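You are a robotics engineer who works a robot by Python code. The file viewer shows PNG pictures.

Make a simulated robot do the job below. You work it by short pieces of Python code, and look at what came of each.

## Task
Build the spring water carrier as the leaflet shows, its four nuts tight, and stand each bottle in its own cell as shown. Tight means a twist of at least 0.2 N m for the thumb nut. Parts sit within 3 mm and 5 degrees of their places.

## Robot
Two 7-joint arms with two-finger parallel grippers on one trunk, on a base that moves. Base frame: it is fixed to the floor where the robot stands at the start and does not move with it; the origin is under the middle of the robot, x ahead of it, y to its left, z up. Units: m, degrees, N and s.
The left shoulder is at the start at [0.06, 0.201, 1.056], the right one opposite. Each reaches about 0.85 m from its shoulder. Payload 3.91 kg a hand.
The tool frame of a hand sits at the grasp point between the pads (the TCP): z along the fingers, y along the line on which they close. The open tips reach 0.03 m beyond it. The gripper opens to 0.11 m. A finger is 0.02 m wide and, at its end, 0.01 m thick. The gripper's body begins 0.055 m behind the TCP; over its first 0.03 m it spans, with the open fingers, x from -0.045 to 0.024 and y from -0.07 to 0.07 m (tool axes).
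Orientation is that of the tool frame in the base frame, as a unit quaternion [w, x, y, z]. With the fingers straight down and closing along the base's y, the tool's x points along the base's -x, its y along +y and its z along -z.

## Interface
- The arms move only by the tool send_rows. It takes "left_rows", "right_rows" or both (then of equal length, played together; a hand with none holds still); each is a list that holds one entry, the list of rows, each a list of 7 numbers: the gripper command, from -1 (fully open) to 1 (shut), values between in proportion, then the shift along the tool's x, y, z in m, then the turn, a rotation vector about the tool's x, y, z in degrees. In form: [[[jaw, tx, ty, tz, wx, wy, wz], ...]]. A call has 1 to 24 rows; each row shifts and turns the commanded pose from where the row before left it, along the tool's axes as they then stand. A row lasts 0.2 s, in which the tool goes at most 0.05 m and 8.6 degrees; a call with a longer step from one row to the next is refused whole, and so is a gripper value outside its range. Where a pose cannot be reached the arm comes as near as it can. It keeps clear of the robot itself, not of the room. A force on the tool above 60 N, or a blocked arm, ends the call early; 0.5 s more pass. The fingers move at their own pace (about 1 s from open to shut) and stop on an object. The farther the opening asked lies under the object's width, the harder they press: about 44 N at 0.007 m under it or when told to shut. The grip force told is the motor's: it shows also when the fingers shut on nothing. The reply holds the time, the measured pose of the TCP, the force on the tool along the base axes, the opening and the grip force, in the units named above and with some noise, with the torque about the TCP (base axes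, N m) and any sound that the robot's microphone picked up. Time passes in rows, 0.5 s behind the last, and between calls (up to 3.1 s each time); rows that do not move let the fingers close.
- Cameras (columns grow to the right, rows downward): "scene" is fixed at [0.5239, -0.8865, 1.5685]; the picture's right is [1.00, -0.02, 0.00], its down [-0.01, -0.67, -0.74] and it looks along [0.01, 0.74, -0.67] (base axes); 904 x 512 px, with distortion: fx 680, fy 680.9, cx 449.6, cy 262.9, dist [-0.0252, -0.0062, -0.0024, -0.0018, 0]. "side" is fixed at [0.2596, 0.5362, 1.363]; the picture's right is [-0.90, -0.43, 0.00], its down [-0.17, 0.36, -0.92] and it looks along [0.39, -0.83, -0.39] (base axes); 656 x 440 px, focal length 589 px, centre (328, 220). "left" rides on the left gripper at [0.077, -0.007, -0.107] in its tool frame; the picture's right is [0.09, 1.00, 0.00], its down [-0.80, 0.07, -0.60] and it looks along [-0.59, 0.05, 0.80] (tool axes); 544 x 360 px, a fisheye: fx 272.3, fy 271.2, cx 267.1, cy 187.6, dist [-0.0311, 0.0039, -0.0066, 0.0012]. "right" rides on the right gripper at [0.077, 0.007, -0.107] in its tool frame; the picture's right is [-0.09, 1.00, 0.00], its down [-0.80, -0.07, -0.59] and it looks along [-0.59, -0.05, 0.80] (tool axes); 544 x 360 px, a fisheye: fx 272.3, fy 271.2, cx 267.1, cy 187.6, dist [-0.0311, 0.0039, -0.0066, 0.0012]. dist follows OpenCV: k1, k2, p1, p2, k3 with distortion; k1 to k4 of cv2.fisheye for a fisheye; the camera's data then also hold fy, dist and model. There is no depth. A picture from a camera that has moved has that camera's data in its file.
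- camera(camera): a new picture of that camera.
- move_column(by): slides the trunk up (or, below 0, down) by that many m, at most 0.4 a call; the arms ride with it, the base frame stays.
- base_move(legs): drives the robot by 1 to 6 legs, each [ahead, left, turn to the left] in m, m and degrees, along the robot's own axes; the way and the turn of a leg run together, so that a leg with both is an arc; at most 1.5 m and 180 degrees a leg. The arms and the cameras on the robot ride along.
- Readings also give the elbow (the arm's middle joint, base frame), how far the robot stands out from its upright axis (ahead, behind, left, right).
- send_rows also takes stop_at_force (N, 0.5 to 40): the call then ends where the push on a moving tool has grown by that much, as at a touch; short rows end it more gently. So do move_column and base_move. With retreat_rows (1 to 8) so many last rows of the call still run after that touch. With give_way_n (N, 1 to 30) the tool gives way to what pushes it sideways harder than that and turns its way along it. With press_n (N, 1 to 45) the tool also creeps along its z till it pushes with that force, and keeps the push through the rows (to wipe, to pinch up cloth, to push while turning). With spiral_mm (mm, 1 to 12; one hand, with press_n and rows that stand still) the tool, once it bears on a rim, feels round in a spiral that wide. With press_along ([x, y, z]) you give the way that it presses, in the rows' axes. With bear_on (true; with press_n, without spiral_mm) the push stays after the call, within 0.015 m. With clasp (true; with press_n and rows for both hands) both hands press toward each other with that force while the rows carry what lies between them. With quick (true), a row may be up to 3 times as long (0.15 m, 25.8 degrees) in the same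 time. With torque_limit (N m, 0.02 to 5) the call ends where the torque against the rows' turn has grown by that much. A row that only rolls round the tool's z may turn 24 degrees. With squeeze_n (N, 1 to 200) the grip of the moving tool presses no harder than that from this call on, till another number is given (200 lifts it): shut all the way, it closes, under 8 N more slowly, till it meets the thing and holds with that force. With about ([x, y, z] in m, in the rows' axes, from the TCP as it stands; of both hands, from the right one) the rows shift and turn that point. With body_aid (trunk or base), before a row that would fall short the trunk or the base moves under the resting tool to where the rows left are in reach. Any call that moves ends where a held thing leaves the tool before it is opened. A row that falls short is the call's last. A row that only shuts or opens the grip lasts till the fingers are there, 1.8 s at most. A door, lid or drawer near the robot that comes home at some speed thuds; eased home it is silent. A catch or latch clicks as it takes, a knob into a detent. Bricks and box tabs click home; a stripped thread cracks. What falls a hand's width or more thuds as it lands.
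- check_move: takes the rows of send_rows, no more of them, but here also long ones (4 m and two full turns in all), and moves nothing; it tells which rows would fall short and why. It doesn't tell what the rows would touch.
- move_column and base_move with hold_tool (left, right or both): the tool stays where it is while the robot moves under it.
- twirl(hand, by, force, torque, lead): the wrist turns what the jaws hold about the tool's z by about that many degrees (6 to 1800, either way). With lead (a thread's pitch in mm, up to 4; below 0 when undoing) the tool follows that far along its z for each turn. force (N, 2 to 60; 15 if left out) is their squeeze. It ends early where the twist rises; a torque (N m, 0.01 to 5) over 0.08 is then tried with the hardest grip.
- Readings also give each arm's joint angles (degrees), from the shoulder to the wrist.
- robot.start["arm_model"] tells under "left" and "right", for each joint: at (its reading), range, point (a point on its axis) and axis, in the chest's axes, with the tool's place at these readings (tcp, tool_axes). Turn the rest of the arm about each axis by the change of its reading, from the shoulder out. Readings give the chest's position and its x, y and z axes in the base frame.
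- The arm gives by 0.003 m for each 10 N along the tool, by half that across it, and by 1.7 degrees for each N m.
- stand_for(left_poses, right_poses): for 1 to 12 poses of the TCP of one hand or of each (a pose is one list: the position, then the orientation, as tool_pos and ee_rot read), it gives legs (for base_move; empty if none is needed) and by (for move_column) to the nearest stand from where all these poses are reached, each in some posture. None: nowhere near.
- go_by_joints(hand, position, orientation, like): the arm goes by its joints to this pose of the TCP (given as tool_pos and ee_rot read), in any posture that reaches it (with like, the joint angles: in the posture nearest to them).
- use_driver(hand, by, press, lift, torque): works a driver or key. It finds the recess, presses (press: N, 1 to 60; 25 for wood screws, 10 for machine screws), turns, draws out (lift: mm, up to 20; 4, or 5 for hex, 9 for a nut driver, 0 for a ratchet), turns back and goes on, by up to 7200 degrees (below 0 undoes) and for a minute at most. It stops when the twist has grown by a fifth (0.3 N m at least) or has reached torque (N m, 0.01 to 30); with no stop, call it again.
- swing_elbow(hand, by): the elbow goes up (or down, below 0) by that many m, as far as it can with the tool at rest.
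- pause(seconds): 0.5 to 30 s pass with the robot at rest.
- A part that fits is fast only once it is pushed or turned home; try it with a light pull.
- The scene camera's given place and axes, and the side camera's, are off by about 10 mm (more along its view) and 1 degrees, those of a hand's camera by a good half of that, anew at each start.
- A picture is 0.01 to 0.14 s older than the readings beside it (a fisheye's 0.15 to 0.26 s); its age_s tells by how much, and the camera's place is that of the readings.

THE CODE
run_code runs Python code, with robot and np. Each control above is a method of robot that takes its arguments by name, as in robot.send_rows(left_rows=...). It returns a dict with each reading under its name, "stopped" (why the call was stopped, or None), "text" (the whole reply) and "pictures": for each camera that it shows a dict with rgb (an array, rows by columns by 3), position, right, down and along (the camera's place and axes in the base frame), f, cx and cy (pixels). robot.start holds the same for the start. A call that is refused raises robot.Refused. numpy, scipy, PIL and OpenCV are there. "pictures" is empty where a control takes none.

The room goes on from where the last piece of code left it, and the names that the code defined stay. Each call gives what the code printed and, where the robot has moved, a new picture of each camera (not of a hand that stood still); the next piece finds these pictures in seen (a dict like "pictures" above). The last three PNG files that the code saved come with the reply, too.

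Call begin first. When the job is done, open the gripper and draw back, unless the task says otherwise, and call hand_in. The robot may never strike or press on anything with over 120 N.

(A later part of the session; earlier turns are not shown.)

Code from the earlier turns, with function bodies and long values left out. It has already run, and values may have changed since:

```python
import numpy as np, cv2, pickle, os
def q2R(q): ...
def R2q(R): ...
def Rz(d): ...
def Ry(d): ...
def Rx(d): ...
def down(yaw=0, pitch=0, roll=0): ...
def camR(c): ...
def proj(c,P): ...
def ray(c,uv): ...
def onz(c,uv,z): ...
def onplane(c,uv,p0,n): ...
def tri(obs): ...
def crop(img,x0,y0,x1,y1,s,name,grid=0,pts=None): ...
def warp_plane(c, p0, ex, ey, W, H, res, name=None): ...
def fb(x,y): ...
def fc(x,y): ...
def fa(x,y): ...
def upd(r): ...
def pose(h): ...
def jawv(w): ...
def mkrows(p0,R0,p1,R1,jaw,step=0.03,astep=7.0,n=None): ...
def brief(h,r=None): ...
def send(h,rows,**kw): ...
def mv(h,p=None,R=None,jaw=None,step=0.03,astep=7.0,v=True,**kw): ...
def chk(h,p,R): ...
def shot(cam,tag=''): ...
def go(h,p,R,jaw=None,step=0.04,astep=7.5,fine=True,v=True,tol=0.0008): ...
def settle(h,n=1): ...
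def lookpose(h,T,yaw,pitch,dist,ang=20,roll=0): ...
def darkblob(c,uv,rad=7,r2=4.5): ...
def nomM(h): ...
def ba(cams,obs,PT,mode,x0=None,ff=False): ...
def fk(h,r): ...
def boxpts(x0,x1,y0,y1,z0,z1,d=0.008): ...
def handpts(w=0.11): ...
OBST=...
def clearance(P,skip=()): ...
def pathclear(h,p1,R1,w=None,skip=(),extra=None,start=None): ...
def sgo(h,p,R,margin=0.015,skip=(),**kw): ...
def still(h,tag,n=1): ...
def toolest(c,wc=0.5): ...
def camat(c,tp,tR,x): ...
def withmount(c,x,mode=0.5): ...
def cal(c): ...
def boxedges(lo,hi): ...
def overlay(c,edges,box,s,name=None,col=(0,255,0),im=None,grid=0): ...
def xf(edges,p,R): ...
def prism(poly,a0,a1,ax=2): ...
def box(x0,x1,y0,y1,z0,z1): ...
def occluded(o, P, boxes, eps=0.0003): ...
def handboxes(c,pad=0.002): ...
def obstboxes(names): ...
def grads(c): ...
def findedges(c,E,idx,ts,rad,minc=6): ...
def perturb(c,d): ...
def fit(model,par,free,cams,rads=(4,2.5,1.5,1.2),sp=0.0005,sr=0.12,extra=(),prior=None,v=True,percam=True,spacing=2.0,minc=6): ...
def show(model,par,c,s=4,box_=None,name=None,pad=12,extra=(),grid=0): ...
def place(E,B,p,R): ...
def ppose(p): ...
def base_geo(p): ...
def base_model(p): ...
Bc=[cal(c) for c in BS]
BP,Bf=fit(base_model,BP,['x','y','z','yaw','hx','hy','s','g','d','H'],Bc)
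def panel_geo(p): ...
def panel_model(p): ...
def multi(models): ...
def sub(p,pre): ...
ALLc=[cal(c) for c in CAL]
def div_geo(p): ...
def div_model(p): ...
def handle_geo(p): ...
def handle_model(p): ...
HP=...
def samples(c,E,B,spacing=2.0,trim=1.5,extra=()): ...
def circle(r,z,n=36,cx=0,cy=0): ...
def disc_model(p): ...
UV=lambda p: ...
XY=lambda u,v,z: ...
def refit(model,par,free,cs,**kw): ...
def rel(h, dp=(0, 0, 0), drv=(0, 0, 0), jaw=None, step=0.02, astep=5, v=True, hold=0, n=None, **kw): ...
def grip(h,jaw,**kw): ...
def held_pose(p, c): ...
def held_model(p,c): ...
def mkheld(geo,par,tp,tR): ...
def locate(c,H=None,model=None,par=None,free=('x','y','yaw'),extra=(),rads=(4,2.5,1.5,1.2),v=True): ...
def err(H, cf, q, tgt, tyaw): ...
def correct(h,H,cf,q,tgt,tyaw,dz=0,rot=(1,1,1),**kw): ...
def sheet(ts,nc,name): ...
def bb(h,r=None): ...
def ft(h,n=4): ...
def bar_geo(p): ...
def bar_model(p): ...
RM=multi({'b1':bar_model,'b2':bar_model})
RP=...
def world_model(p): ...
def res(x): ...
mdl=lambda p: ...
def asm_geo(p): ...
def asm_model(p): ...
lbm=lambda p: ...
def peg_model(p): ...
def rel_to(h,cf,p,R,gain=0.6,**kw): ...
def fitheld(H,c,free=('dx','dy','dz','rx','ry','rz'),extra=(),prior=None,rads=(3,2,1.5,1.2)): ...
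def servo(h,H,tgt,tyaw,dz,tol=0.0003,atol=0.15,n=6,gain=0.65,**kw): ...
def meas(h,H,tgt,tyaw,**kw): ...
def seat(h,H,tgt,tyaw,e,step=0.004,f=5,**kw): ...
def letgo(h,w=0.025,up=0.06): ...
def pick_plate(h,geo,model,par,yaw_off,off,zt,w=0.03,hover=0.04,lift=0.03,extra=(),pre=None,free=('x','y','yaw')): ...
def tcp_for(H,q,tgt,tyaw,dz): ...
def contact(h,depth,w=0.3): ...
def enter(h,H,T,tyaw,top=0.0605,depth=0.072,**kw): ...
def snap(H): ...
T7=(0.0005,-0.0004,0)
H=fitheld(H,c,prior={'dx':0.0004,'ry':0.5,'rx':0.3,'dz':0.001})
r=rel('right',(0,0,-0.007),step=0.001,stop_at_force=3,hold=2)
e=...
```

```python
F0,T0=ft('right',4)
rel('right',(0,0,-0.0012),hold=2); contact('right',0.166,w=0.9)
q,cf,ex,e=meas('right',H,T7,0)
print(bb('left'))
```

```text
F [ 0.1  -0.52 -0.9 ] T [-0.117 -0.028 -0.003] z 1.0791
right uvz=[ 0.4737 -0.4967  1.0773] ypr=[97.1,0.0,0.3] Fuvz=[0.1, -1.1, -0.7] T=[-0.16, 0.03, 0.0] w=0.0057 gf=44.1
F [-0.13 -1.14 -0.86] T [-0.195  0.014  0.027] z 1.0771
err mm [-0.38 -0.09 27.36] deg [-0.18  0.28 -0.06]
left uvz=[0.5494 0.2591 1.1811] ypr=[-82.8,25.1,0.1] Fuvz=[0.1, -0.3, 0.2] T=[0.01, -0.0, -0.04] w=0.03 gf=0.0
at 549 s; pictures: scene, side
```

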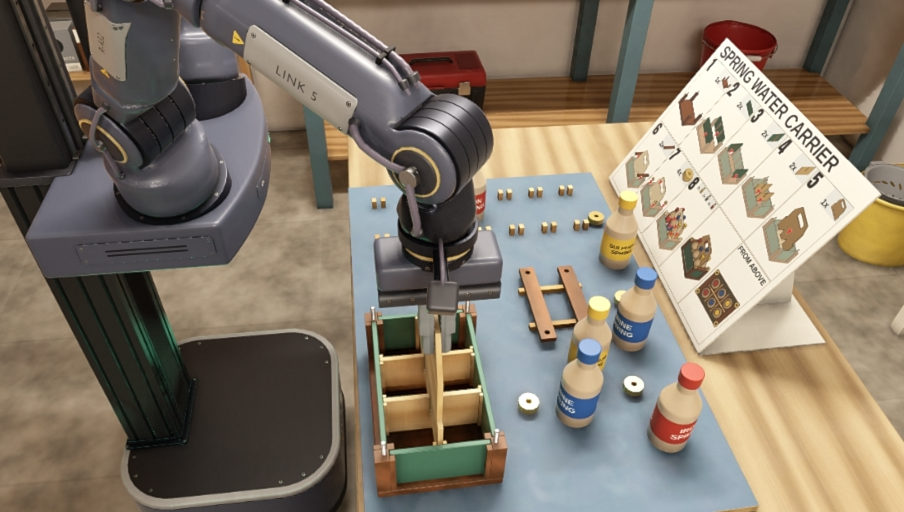

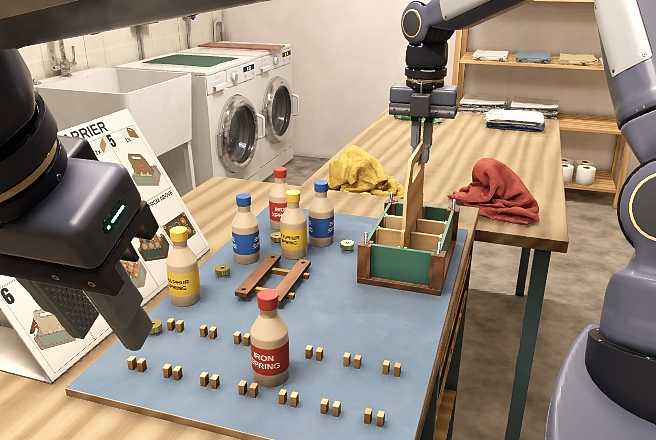

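```python
r=rel('right',(0,-0.0003,-0.004),step=0.001,stop_at_force=4,hold=2)
q,cf,ex,e=meas('right',H,T7,0)
if not r['stopped']: q,cf,ex,e=seat('right',H,T7,0,e,step=0.003,f=5)
```

```text
right uvz=[ 0.4745 -0.4966  1.0737] ypr=[97.1,0.2,0.3] Fuvz=[-0.0, -1.5, -0.4] T=[-0.19, 0.02, 0.01] w=0.0057 gf=43.7
err mm [-0.49 -0.06 23.56] deg [-0.09  0.22 -0.06]
right uvz=[ 0.4742 -0.497   1.0496] ypr=[97.1,0.2,0.2] Fuvz=[0.2, -0.6, 1.6] T=[-0.3, -0.05, -0.03] w=0.0057 gf=43.8
err mm [-0.37  0.02 -0.36] deg [-0.17  0.12 -0.14]
at 554 s; pictures: scene, right, side
```

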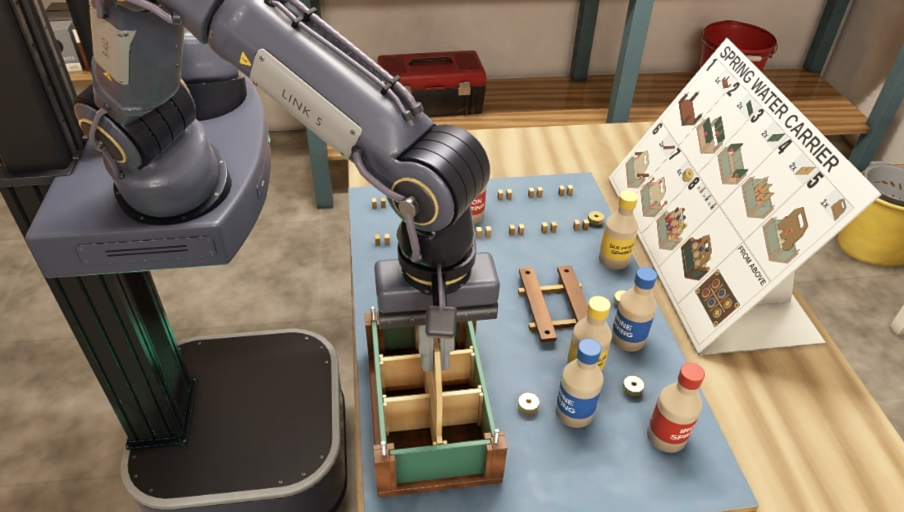

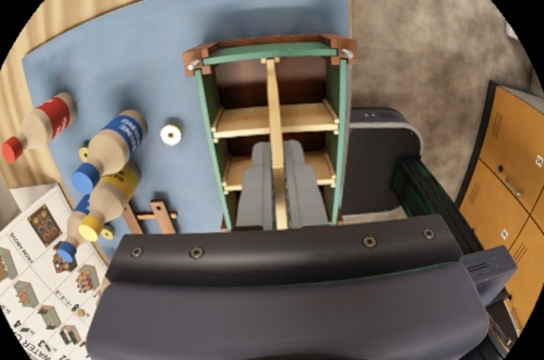

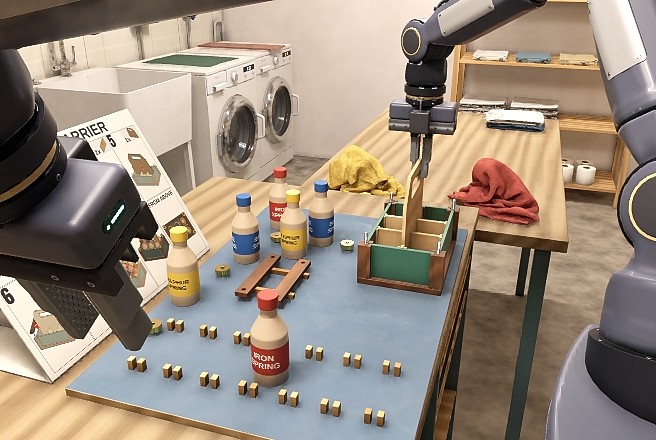

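```python
rel('right',(0,0,0.0005),hold=1)
letgo('right',w=0.03,up=0.06); BP['_parts']['h']=(handle_geo,{**HP,'ry':0},(0.0003,-0.0005,0),0)
OBST['h1']=(BP['x'],BP['y'],7,0.004,0.085,1.01);OBST['h2']=(BP['x'],BP['y'],7,0.004,0.073,1.033);OBST['h3']=(BP['x'],BP['y'],7,0.004,0.065,1.055)
c=cal(still('right','after'))
q,(cf,)=fit(asm_model,{**BP,'x.h':0,'z.h':0,'ry.h':0},['x','y','yaw','x.h','z.h','ry.h'],[c],rads=(3,2,1.5,1.2),prior={'z.h':0.003})
for uv in((122,235),(440,214),(106,277),(457,253),(100,288),(462,263)):
    d=c['eR'].T@ray(c,uv)[0]; o=c['eR'].T@(c['position']-c['ep']); print(uv,o+d*(0.024-o[0])/d[0])
# rails
def rail_model(p):
    E=[];B=[]
    for s in(-1,1):
        b=box(p['u0'],p['u1'],p['v0']+s*p['dv']-p['w']/2,p['v0']+s*p['dv']+p['w']/2,0.872,p['zt']); B.append(b); E+=boxedges(*b)
    return place(E,B,np.zeros(3),Rz(7))
for n in('b1','b2'): print(n,UV([RP['x.'+n],RP['y.'+n],RP['z']]))
RL,cfs=fit(rail_model,dict(u0=.625,u1=.725,v0=-.2945,dv=.0345,w=.008,zt=.882),['u0','u1','v0','dv','w','zt'],[ALLc[i] for i in(0,2,3,5,6,7,8,10,12,15,17,19,21)],rads=(4,3,2,1.5),extra=RM(RP)[1])
# stud tips
def blob(c,uv):
    return np.array(uv,float)
for n,o in dict(nl=[(Bc[1],(315.5,91)),(Bc[0],(425,24.5))],fl=[(Bc[2],(313,102.5)),(Bc[6],(199,150))],nr=[(Bc[3],(245.3,92.5)),(Bc[0],(121,45))],fr=[(Bc[4],(266.3,103)),(Bc[2],(83,133))]).items():
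    p,e=tri(o); print(n,Rz(7).T@(p-[BP['x'],BP['y'],BP['z']]),e)
sheet([show(asm_model,q,cf,4,(170,20,390,250)),show(rail_model,RL,cfs[9],6,(200,120,350,210),extra=RM(RP)[1])],2,'a.png')
```

```text
right uvz=[ 0.4741 -0.4969  1.0496] ypr=[97.1,0.2,0.2] Fuvz=[0.8, -0.4, 1.3] T=[-0.27, -0.08, 0.03] w=0.0057 gf=43.6
right uvz=[ 0.4741 -0.4966  1.0493] ypr=[97.1,0.3,0.2] Fuvz=[-0.1, -0.2, 0.6] T=[0.0, 0.01, -0.02] w=0.0295 gf=0.1
right uvz=[ 0.4735 -0.4962  1.1104] ypr=[97.1,0.3,0.2] Fuvz=[0.4, 0.2, -0.3] T=[-0.01, -0.01, 0.02] w=0.0295 gf=0.0
n 899 med|r| 0.37 x=0.5244(0.0006) y=-0.3874(0.0006) yaw=7.14(0.15) x.h=-0.0005(0.0006) z.h=0.0037(0.0025) ry.h=0.20(0.23)
(122, 235) [ 0.024  -0.0535 -0.0587]
(440, 214) [ 0.024   0.0544 -0.0583]
(106, 277) [ 0.024  -0.0523 -0.0769]
(457, 253) [ 0.024   0.0521 -0.0757]
(100, 288) [ 0.024  -0.0528 -0.0811]
(462, 263) [ 0.024   0.052  -0.0796]
b1 [ 0.6457 -0.2929  0.8886]
b2 [ 0.7044 -0.2964  0.8886]
n 1504 med|r| 0.24 u0=0.6286(0.0003) u1=0.7224(0.0004) v0=-0.2948(0.0002) dv=0.0357(0.0000) w=0.0079(0.0001) zt=0.8743(0.0003)
nl [-0.0604  0.0984  0.0802] [[0.3, 0.4], [-0.3, -0.4]]
fl [0.0605 0.0986 0.0789] [[0.1, -0.4], [-0.4, -0.0]]
nr [-0.06   -0.0982  0.0785] [[-0.3, 0.6], [0.3, -0.6]]
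fr [ 0.0615 -0.0984  0.075 ] [[0.0, 0.2], [-0.0, -0.2]]
at 559 s; pictures: scene, right, side, a.png
```

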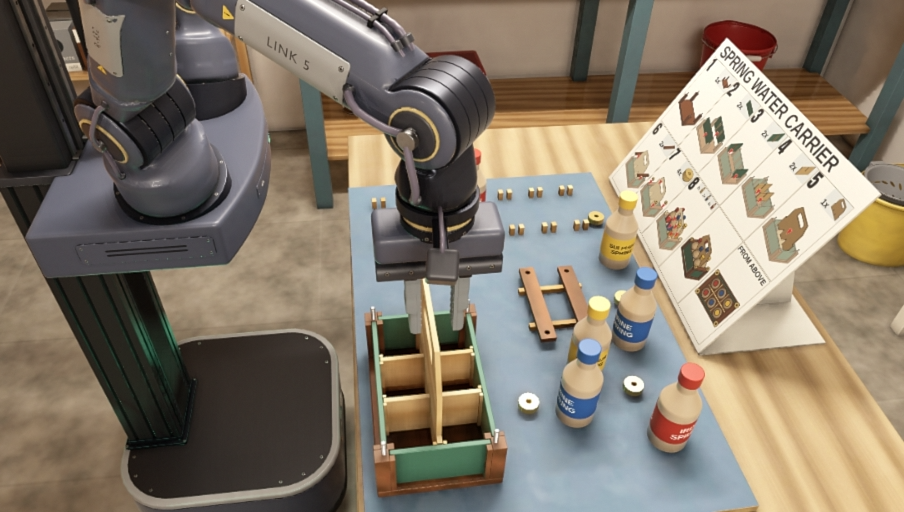

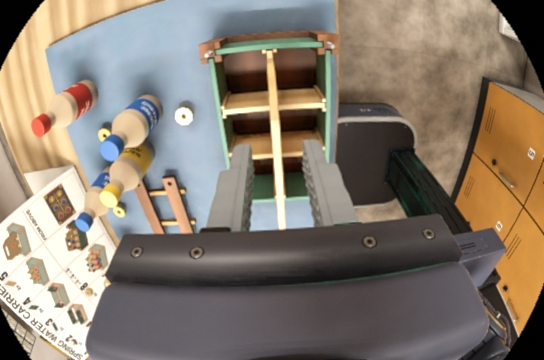

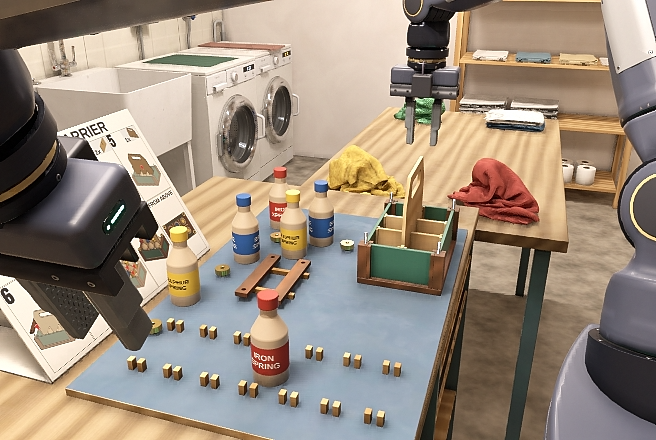

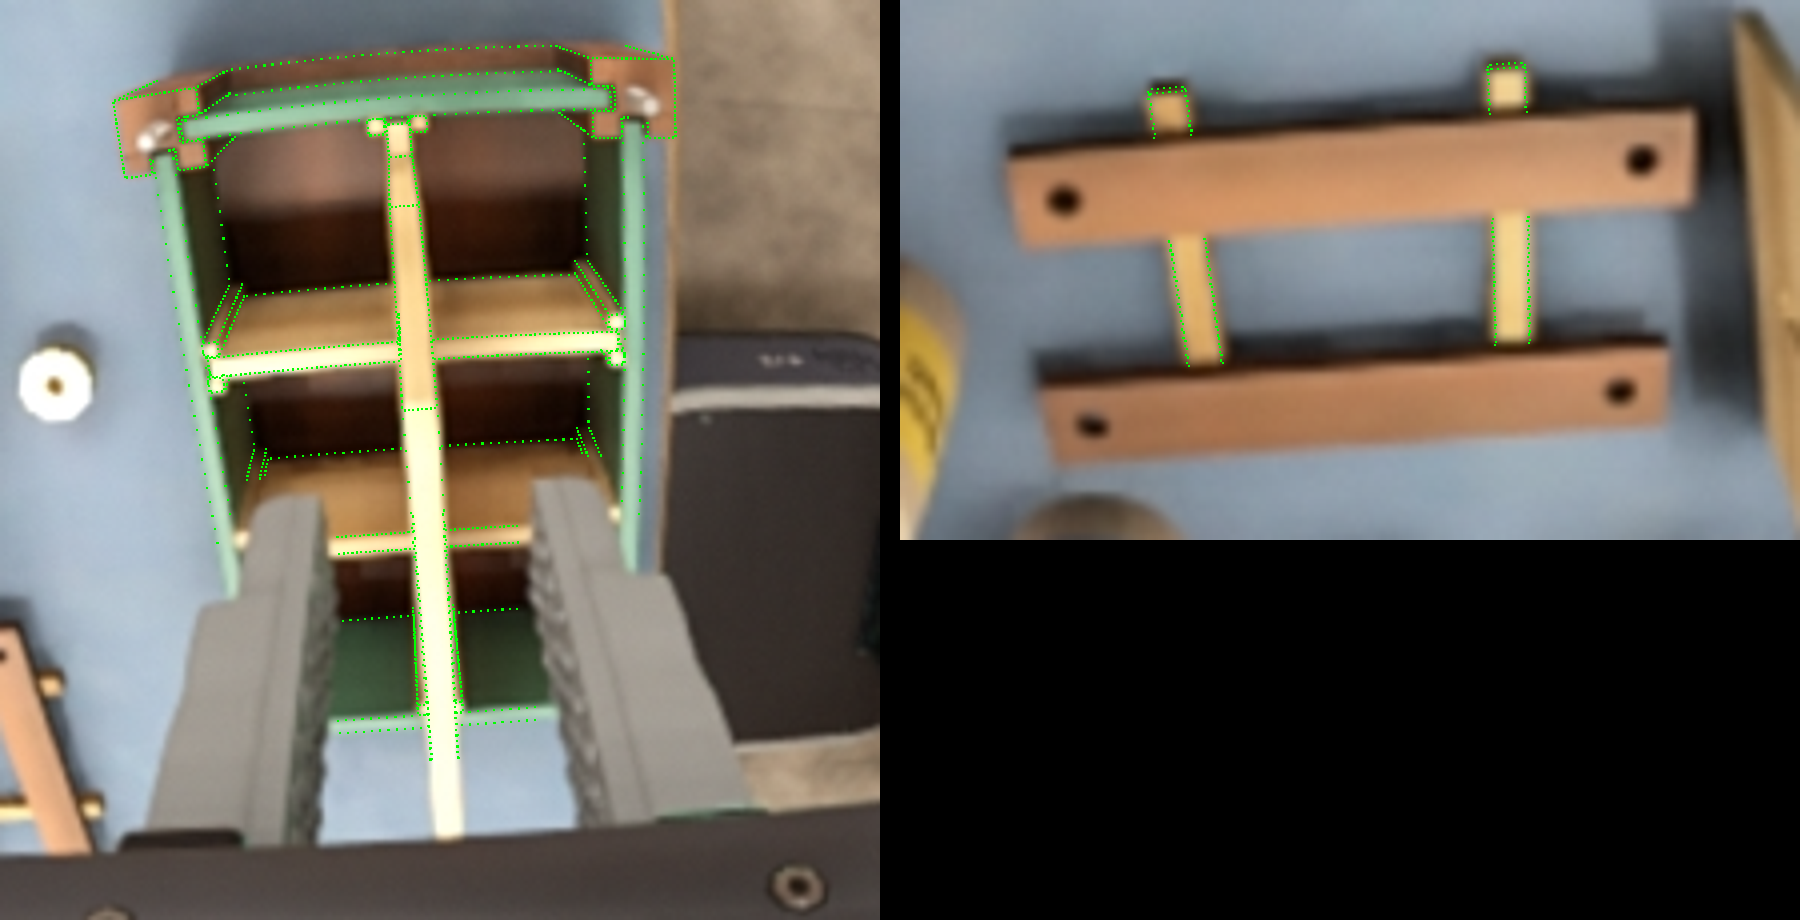

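```python
def handpts(w=0.11):
    L=[]
    for s in(-1,1):
        a=boxpts(-.01,.01,w/2,w/2+.0105,0.01,.03,.004); b=boxpts(-.01,.01,w/2,w/2+.016,-.058,0.01,.005)
        for q in(a,b): L.append(q*[1,s,1])
    L+=[boxpts(-.02,.024,-.056,.056,-.085,-.055,.006),boxpts(-.045,0,-.056,.056,-.085,-.055,.006),boxpts(-.06,.028,-.056,.056,-.115,-.085,.008),boxpts(-.06,.042,-.045,.045,-.24,-.115,.012),boxpts(.055,.12,-.025,.025,-.16,-.09,.012)]
    return np.vstack(L)
OBST['base']=(BP['x'],BP['y'],7,.071,.109,.945)
for a in(-1,1):
    for b in(-1,1): OBST['st%d%d'%(a,b)]=(*(np.array([BP['x'],BP['y'],0])+XY(a*.0604,b*.0984,0))[:2],7,.003,.003,.964)
def bar_geo(p):
    B=[box(-p['W']/2,p['W']/2,-p['L']/2,p['L']/2,-p['T'],0)]
    E=[e for e in boxedges(*B[0]) if p.get('full') or (e[0][2]==0 and e[1][2]==0)]
    return E+circle(p['hr'],0,16,0,p['hs'])+circle(p['hr'],0,16,0,-p['hs']),B
RP.update(hs=0.06,T=0.006)
def bar_grip(par,off=0.0165,depth=0.009,pitch=-15):
    Pp,Rp=ppose(par); GR=down(par['yaw']+90,pitch); return Pp+Rp@[0,off,-depth]-0.03*GR[:,2],GR
for n in('b1','b2'):
    G,GR=bar_grip(sub(RP,n)); print(n,UV(G),clearance(G+handpts(0.04)@GR.T,skip=('bars','mat')),chk('right',G,GR))
B1=sub(RP,'b1'); G,GR=bar_grip(B1)
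assert sgo('right',XY(0.60,-0.30,1.11),down(97,0),jaw=jawv(0.04))
assert sgo('right',G+[0,0,0.12],GR)
assert sgo('right',G+[0,0,0.035],GR,margin=0.008)
c=cal(still('right','bar'))
q,cfs=fit(RM,RP,['z','W','L','hr','hs']+[a+'.'+n for n in('b1','b2') for a in('x','y','yaw')],[c]+[ALLc[i] for i in(0,2,6,8,10,15,17)],rads=(2,1.5,1.2),extra=obstboxes(['yel1','yel1c'])); cf=cfs[0]
RP.update(q)
show(RM,RP,cf,4,(130,20,400,240),'a.png')
```

```text
b1 [ 0.6457 -0.2686  0.9085] (0.0452, 'yel1c') every row is in reach
b2 [ 0.7044 -0.2721  0.9085] (0.0022, 'yel2') every row is in reach
right p=[ 0.6319 -0.2241  1.109 ] ypr=[97.1,0.3,0.2] F=[-1.4, -0.8, -0.5] T=[0.02, -0.03, 0.0] w=0.0395 gf=0.1
right p=[ 0.6753 -0.189   1.0272] ypr=[96.8,-15.4,-0.1] F=[-0.1, -0.5, 1.0] T=[-0.01, 0.01, -0.02] w=0.0395 gf=0.0
right p=[ 0.6736 -0.1876  0.9442] ypr=[97.3,-14.9,-0.1] F=[-0.5, 0.3, 0.5] T=[0.0, -0.02, 0.04] w=0.0395 gf=0.0
n 1943 med|r| 0.17 z=0.8884(0.0006) W=0.0218(0.0001) L=0.1425(0.0004) hr=0.0032(0.0001) hs=0.0602(0.0001) x.b1=0.6764(0.0003) y.b1=-0.2118(0.0002) yaw.b1=7.06(0.08) x.b2=0.7353(0.0004) y.b2=-0.2078(0.0003) yaw.b2=7.03(0.09)
at 566 s; pictures: scene, right, side, a.png
```

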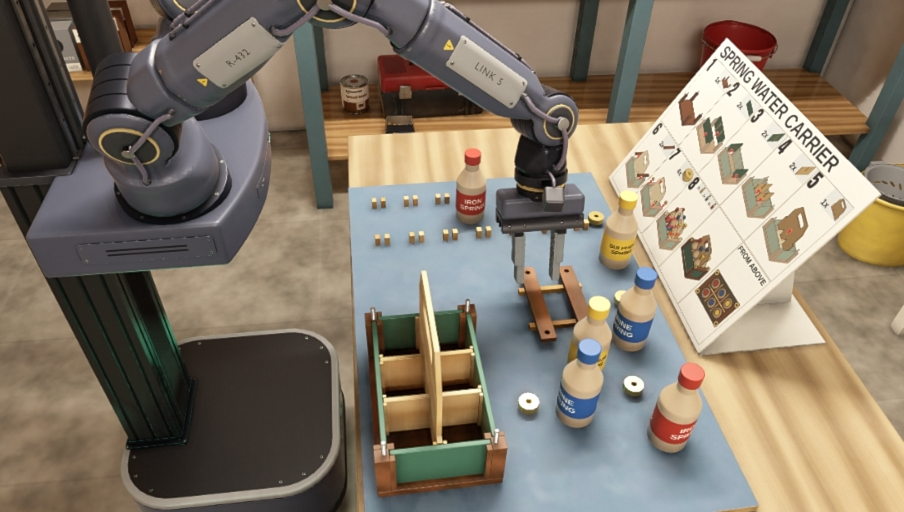

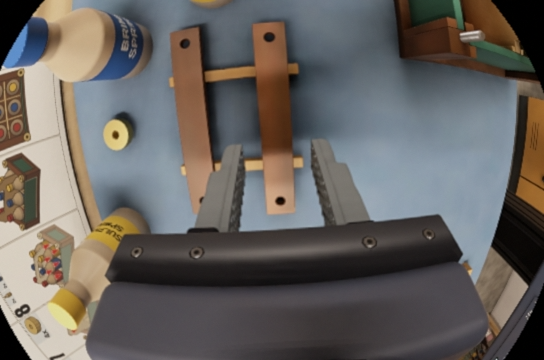

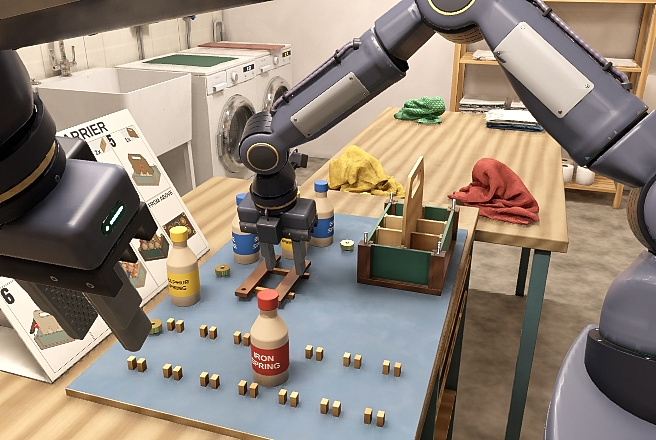

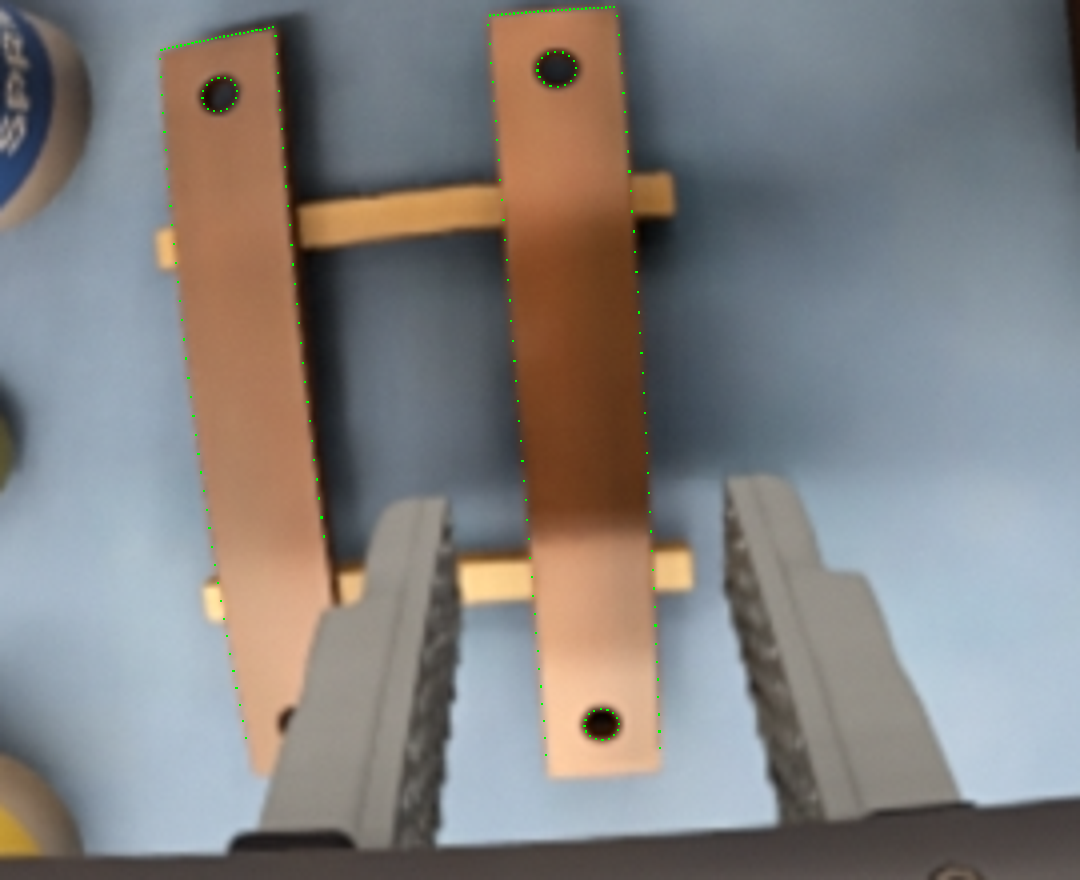

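```python
print('rail edge',UV(onz(cf,(130+670/4,20+551/4),0.883)),UV(onz(cf,(130+490/4,20+562/4),0.883)))
def pick_bar(n,cf,off=0.0165):
    B1=sub(RP,n); G,GR=bar_grip(B1,off)
    r=rel_to('right',cf,G,GR,step=0.006,stop_at_force=3,hold=2); assert not r['stopped']
    c=cal(still('right','bar')); B1,(cf,)=fit(bar_model,B1,['x','y','yaw'],[c],rads=(2,1.5,1.2),prior={'x':.0007,'y':.0007,'yaw':.15})
    H=mkheld(bar_geo,B1,cf['ep'],cf['eR']); print(H['_t']); H=snap(H)
    grip('right',1.0,squeeze_n=25)
    r=rel('right',(0,0,0.03),step=0.006,stop_at_force=8,hold=2); assert not r['stopped']
    c=cal(still('right','bar')); H=fitheld(H,c,prior={'dx':0.001,'ry':0.5,'rx':1.0,'dz':0.001})
    return H,c
H,c=pick_bar('b1',cf)
show(held_model,H,c,4,(180,0,380,240),'a.png')
```

```text
rail edge [ 0.6307 -0.2638  0.883 ] [ 0.6639 -0.2638  0.883 ]
   move [ -0.2  -0.5 -35.8] [-0.12  0.09 -0.35]
right uvz=[ 0.6454 -0.2701  0.909 ] ypr=[96.9,-14.8,0.1] Fuvz=[-0.3, -0.1, -0.0] T=[-0.02, 0.0, 0.02] w=0.0395 gf=0.1
n 102 med|r| 0.20 x=0.6761(0.0004) y=-0.2113(0.0004) yaw=7.05(0.12)
[0.0166 0.0011 0.0262]
right uvz=[ 0.6452 -0.2695  0.9088] ypr=[96.8,-14.9,-0.2] Fuvz=[-0.1, -0.0, 0.1] T=[0.02, 0.01, -0.02] w=0.0209 gf=25.7
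right uvz=[ 0.6456 -0.2683  0.9402] ypr=[96.8,-14.7,-0.2] Fuvz=[0.1, 0.3, -0.1] T=[0.03, -0.0, 0.02] w=0.0209 gf=26.4
n 89 med|r| 0.17 dx=-0.0004(0.0002) dy=-0.0007(0.0004) dz=0.0002(0.0008) rx=-0.10(0.81) ry=0.01(0.50) rz=-0.43(0.16)
at 572 s; pictures: scene, right, side, a.png
```

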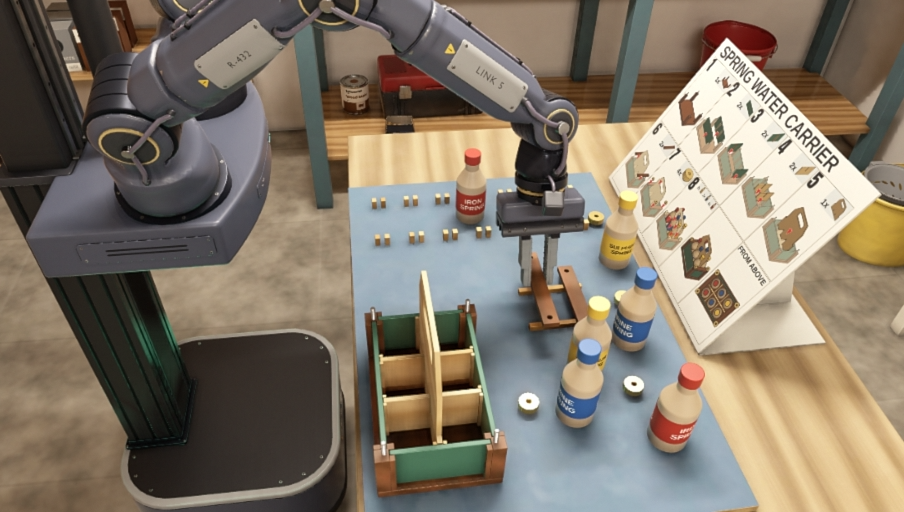

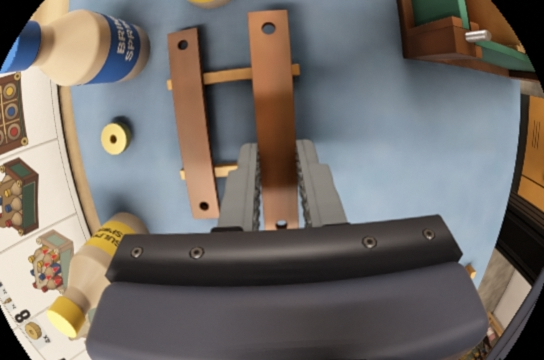

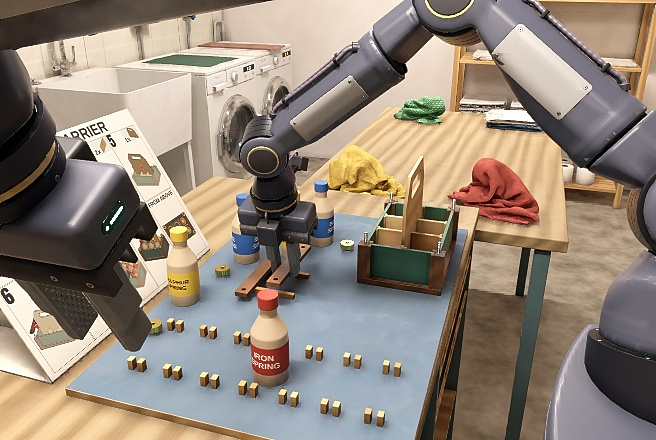

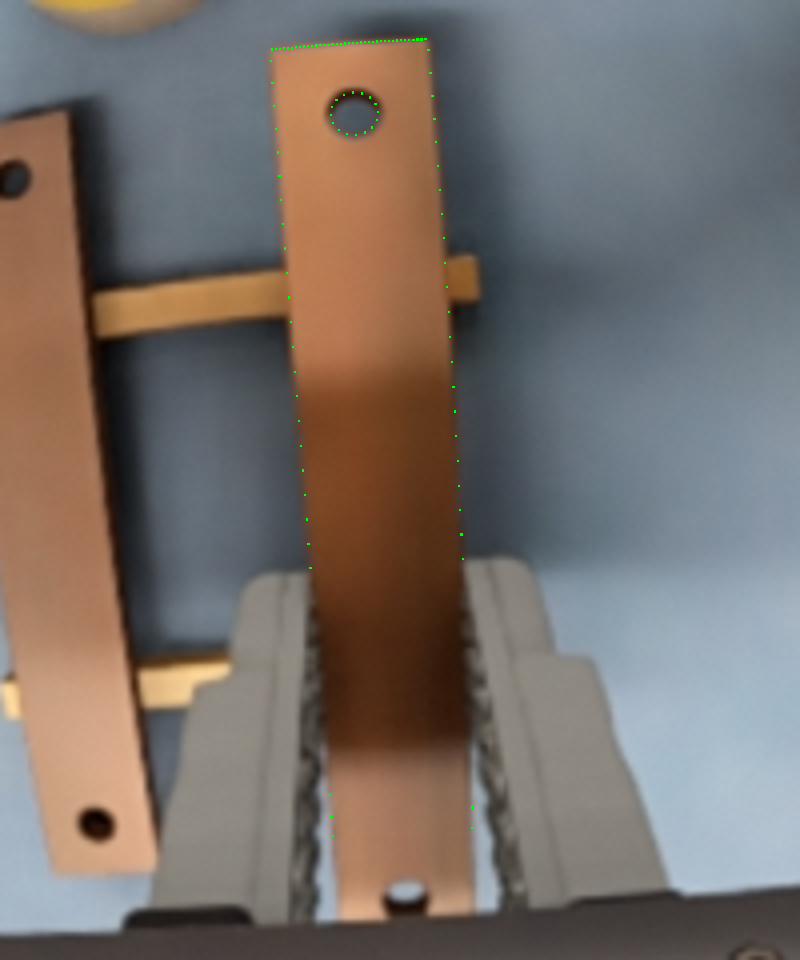

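```python
def handboxes(c,pad=0.001):
    if 'ep' not in c: return []
    w=c.get('w',0.11)/2;p,R=c['ep'],c['eR'];B=[]
    for s in(-1,1):
        B+=[box(-.01-pad,.01+pad,s*(w-0.0002),s*(w+.0105+pad),-.06,.03+pad),box(-.01-pad,.01+pad,s*w,s*(w+.016+pad),-.06,.012)]
    B.append(box(-.05,.025,-.075,.075,-.09,-.0565))
    return [(lo,hi,p,R) for lo,hi in B]
def bar_to(H,sgn):
    T=(0,sgn*0.0984,0.0665); p,R=tcp_for(H,BP,T,-90,0.024); out=XY(0,sgn*0.01,0)
    p0,R0=pose('right')
    go('right',[p0[0],p0[1],1.12],R0,step=0.025)
    go('right',XY(0.56,-0.36 if sgn<0 else -0.30,1.13),R,step=0.03,astep=6)
    go('right',[*(p+out)[:2],1.13],R,step=0.03)
    print('clear',pathclear('right',p+out+[0,0,0.008],R),clearance(p+handpts(0.022)@R.T),clearance(p+[0,0,-0.024]+handpts(0.03)@R.T,skip=('base',)))
    r=rel('right',UV(p+out+[0,0,0.008]-pose('right')[0]),step=0.01,stop_at_force=3,hold=2); assert not r['stopped']
    c=cal(still('right','bar')); H=fitheld(H,c,prior={'dx':0.001,'ry':0.3,'rx':0.5,'dz':0.0007})
    q,cf,ex=locate(c,H,model=asm_model); err(H,cf,q,T,-90)
    return H,T,q,cf,ex
H,T8,q,cf,ex=bar_to(H,-1)
sheet([show(asm_model,q,cf,3,(180,0,480,250),extra=ex),show(held_model,H,cf,4,(180,0,380,240))],2,'a.png')
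```

```text
right p=[ 0.6757 -0.188   1.1214] ypr=[96.8,-14.9,-0.2] F=[0.7, -0.7, -0.1] T=[-0.01, -0.01, -0.02] w=0.0209 gf=26.6
right p=[ 0.5987 -0.2905  1.1293] ypr=[7.3,-14.9,-0.1] F=[-0.4, -0.1, -0.2] T=[0.02, -0.03, 0.0] w=0.0209 gf=25.9
right p=[ 0.5606 -0.4941  1.1292] ypr=[6.8,-15.1,0.2] F=[0.1, -0.8, -0.7] T=[0.02, -0.02, 0.0] w=0.0209 gf=26.3
clear (0.0028, 'h1') (0.0015, 'h1') (0.0015, 'h2')
right uvz=[ 0.4952 -0.5559  1.0031] ypr=[6.8,-15.1,0.2] Fuvz=[0.0, -0.1, -0.4] T=[0.01, -0.0, -0.02] w=0.0209 gf=26.7
n 107 med|r| 0.30 dx=-0.0003(0.0001) dy=-0.0002(0.0003) dz=-0.0000(0.0005) rx=-0.24(0.46) ry=0.00(0.30) rz=-0.42(0.13)
n 1181 med|r| 0.32 x=0.5245(0.0005) y=-0.3871(0.0005) yaw=7.20(0.13)
err mm [-1.43 -9.52 32.88] deg [ 0.19  0.39 -0.91]
at 588 s; pictures: scene, right, side, a.png
```

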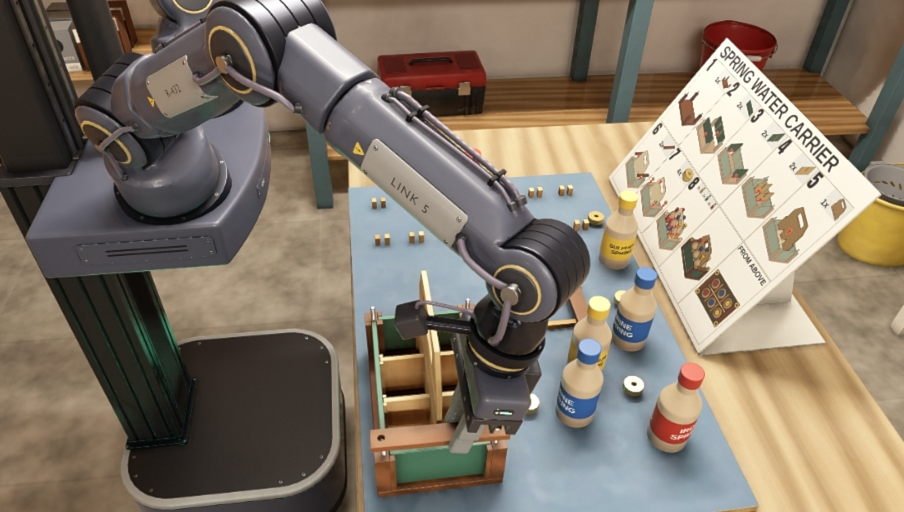

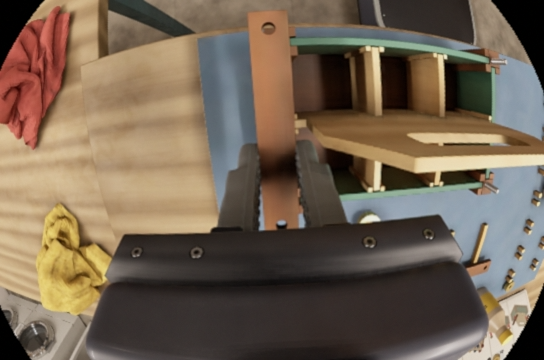

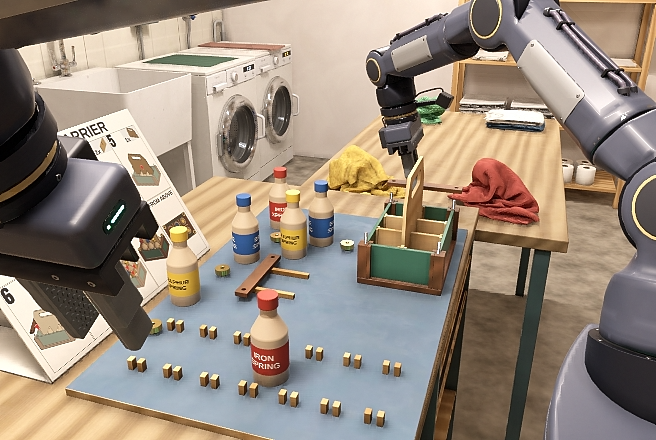

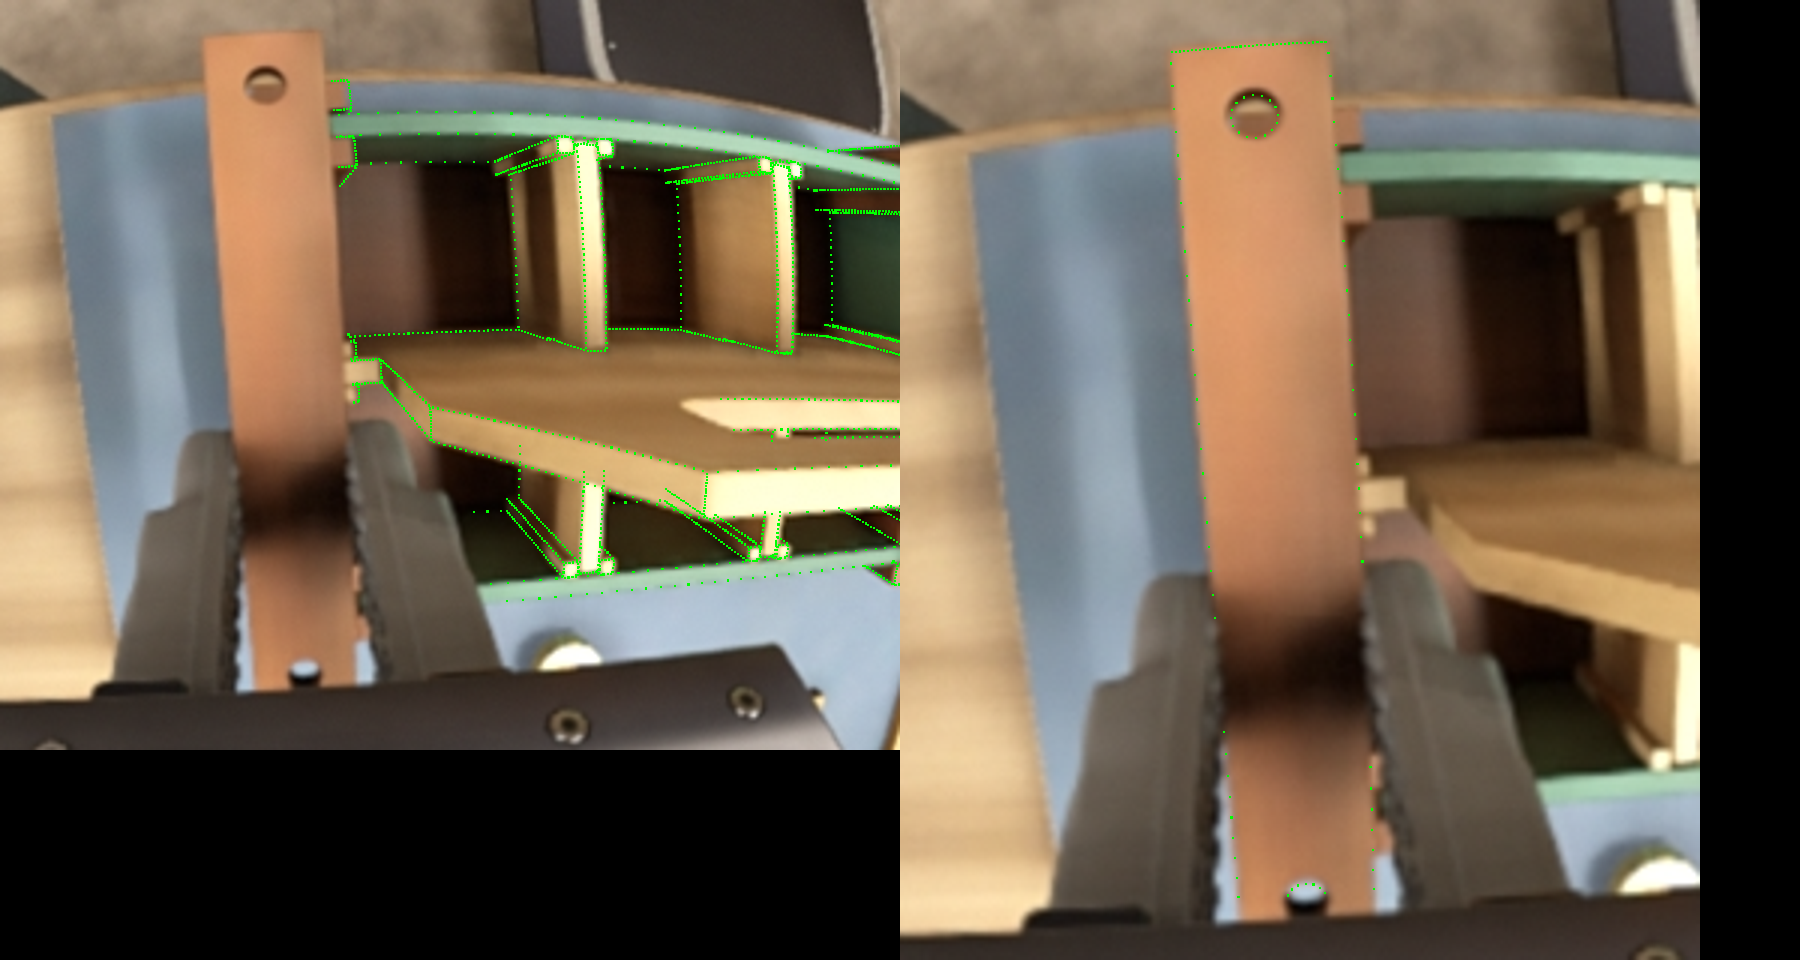

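```python
q,cf,ex,e=servo('right',H,T8,-90,0.0225,tol=0.0003,atol=0.2,n=7)
B,RB=ppose(q); tips=np.array([B+RB@[a*0.0604,-0.0984,0.0795] for a in(-1,1)])
E=np.array(circle(0.0022,0)); mdl=lambda p:(np.concatenate([E+t for t in tips]),[])
sheet([show(mdl,{},cf,14,(245,8,295,50)),crop(cf,255,200,305,240,14,None,pts=proj(cf,tips))],2,'a.png')
```

```text
err mm [-1.46 -9.56 32.95] deg [ 0.21  0.39 -0.93]
err mm [-1.44 -0.42 22.25] deg [ 0.21  0.05 -0.2 ]
err mm [-0.27 -0.15 22.13] deg [ 0.23  0.04 -0.2 ]
err mm [-0.12  0.11 23.02] deg [0.29 0.14 0.28]
err mm [-0.11  0.12 23.02] deg [0.29 0.13 0.29]
err mm [-0.03 -0.28 22.  ] deg [ 0.3   0.18 -0.19]
at 595 s; pictures: scene, right, side, a.png
```

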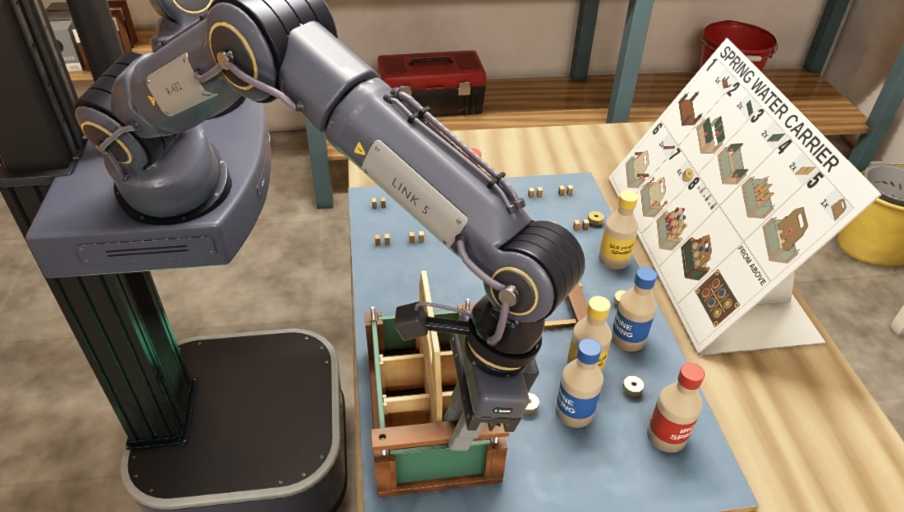

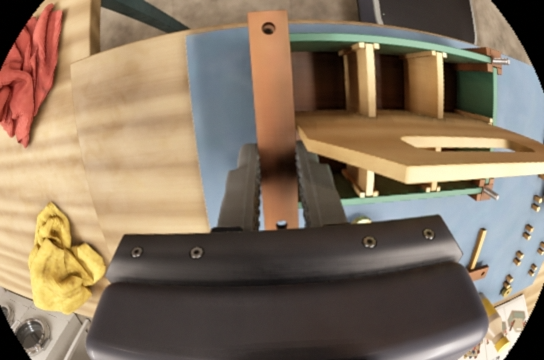

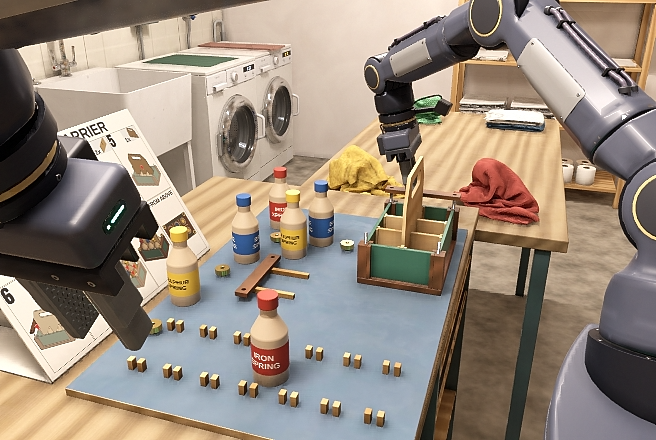

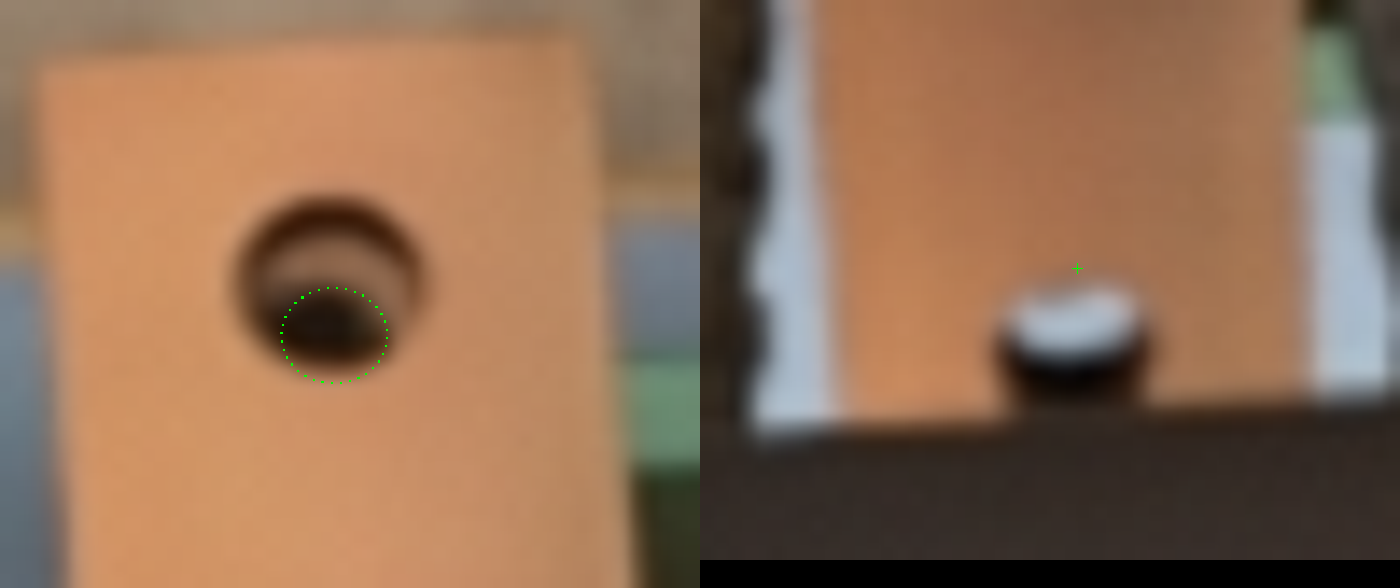

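```python
r=rel('right',(0,0,-0.008),step=0.001,stop_at_force=2.5,hold=2)
q,cf,ex,e=meas('right',H,T8,-90)
if not r['stopped']: q,cf,ex,e=seat('right',H,T8,-90,e+[0,0,0.001],step=0.002,f=3)
sheet([crop(cf,245,8,295,50,14,None),crop(cf,255,200,305,240,14,None)],2,'a.png')
```

```text
right uvz=[ 0.4984 -0.548   0.9845] ypr=[7.6,-14.8,0.4] Fuvz=[-0.0, -0.3, -0.4] T=[0.0, 0.0, 0.01] w=0.0209 gf=26.4
err mm [ 0.12 -0.57 13.96] deg [ 0.33  0.22 -0.19]
right uvz=[ 0.4973 -0.547   0.9724] ypr=[7.6,-14.8,0.3] Fuvz=[0.3, -1.1, 0.4] T=[-0.03, 0.07, 0.03] w=0.0209 gf=26.3 STOP:stopped in row 9 (right hand): the force on the tool changed by as much as was asked; the commanded pose now l
err mm [ 0.63 -0.23  1.43] deg [ 0.2   0.31 -0.21]
at 601 s; pictures: scene, right, side, a.png
```

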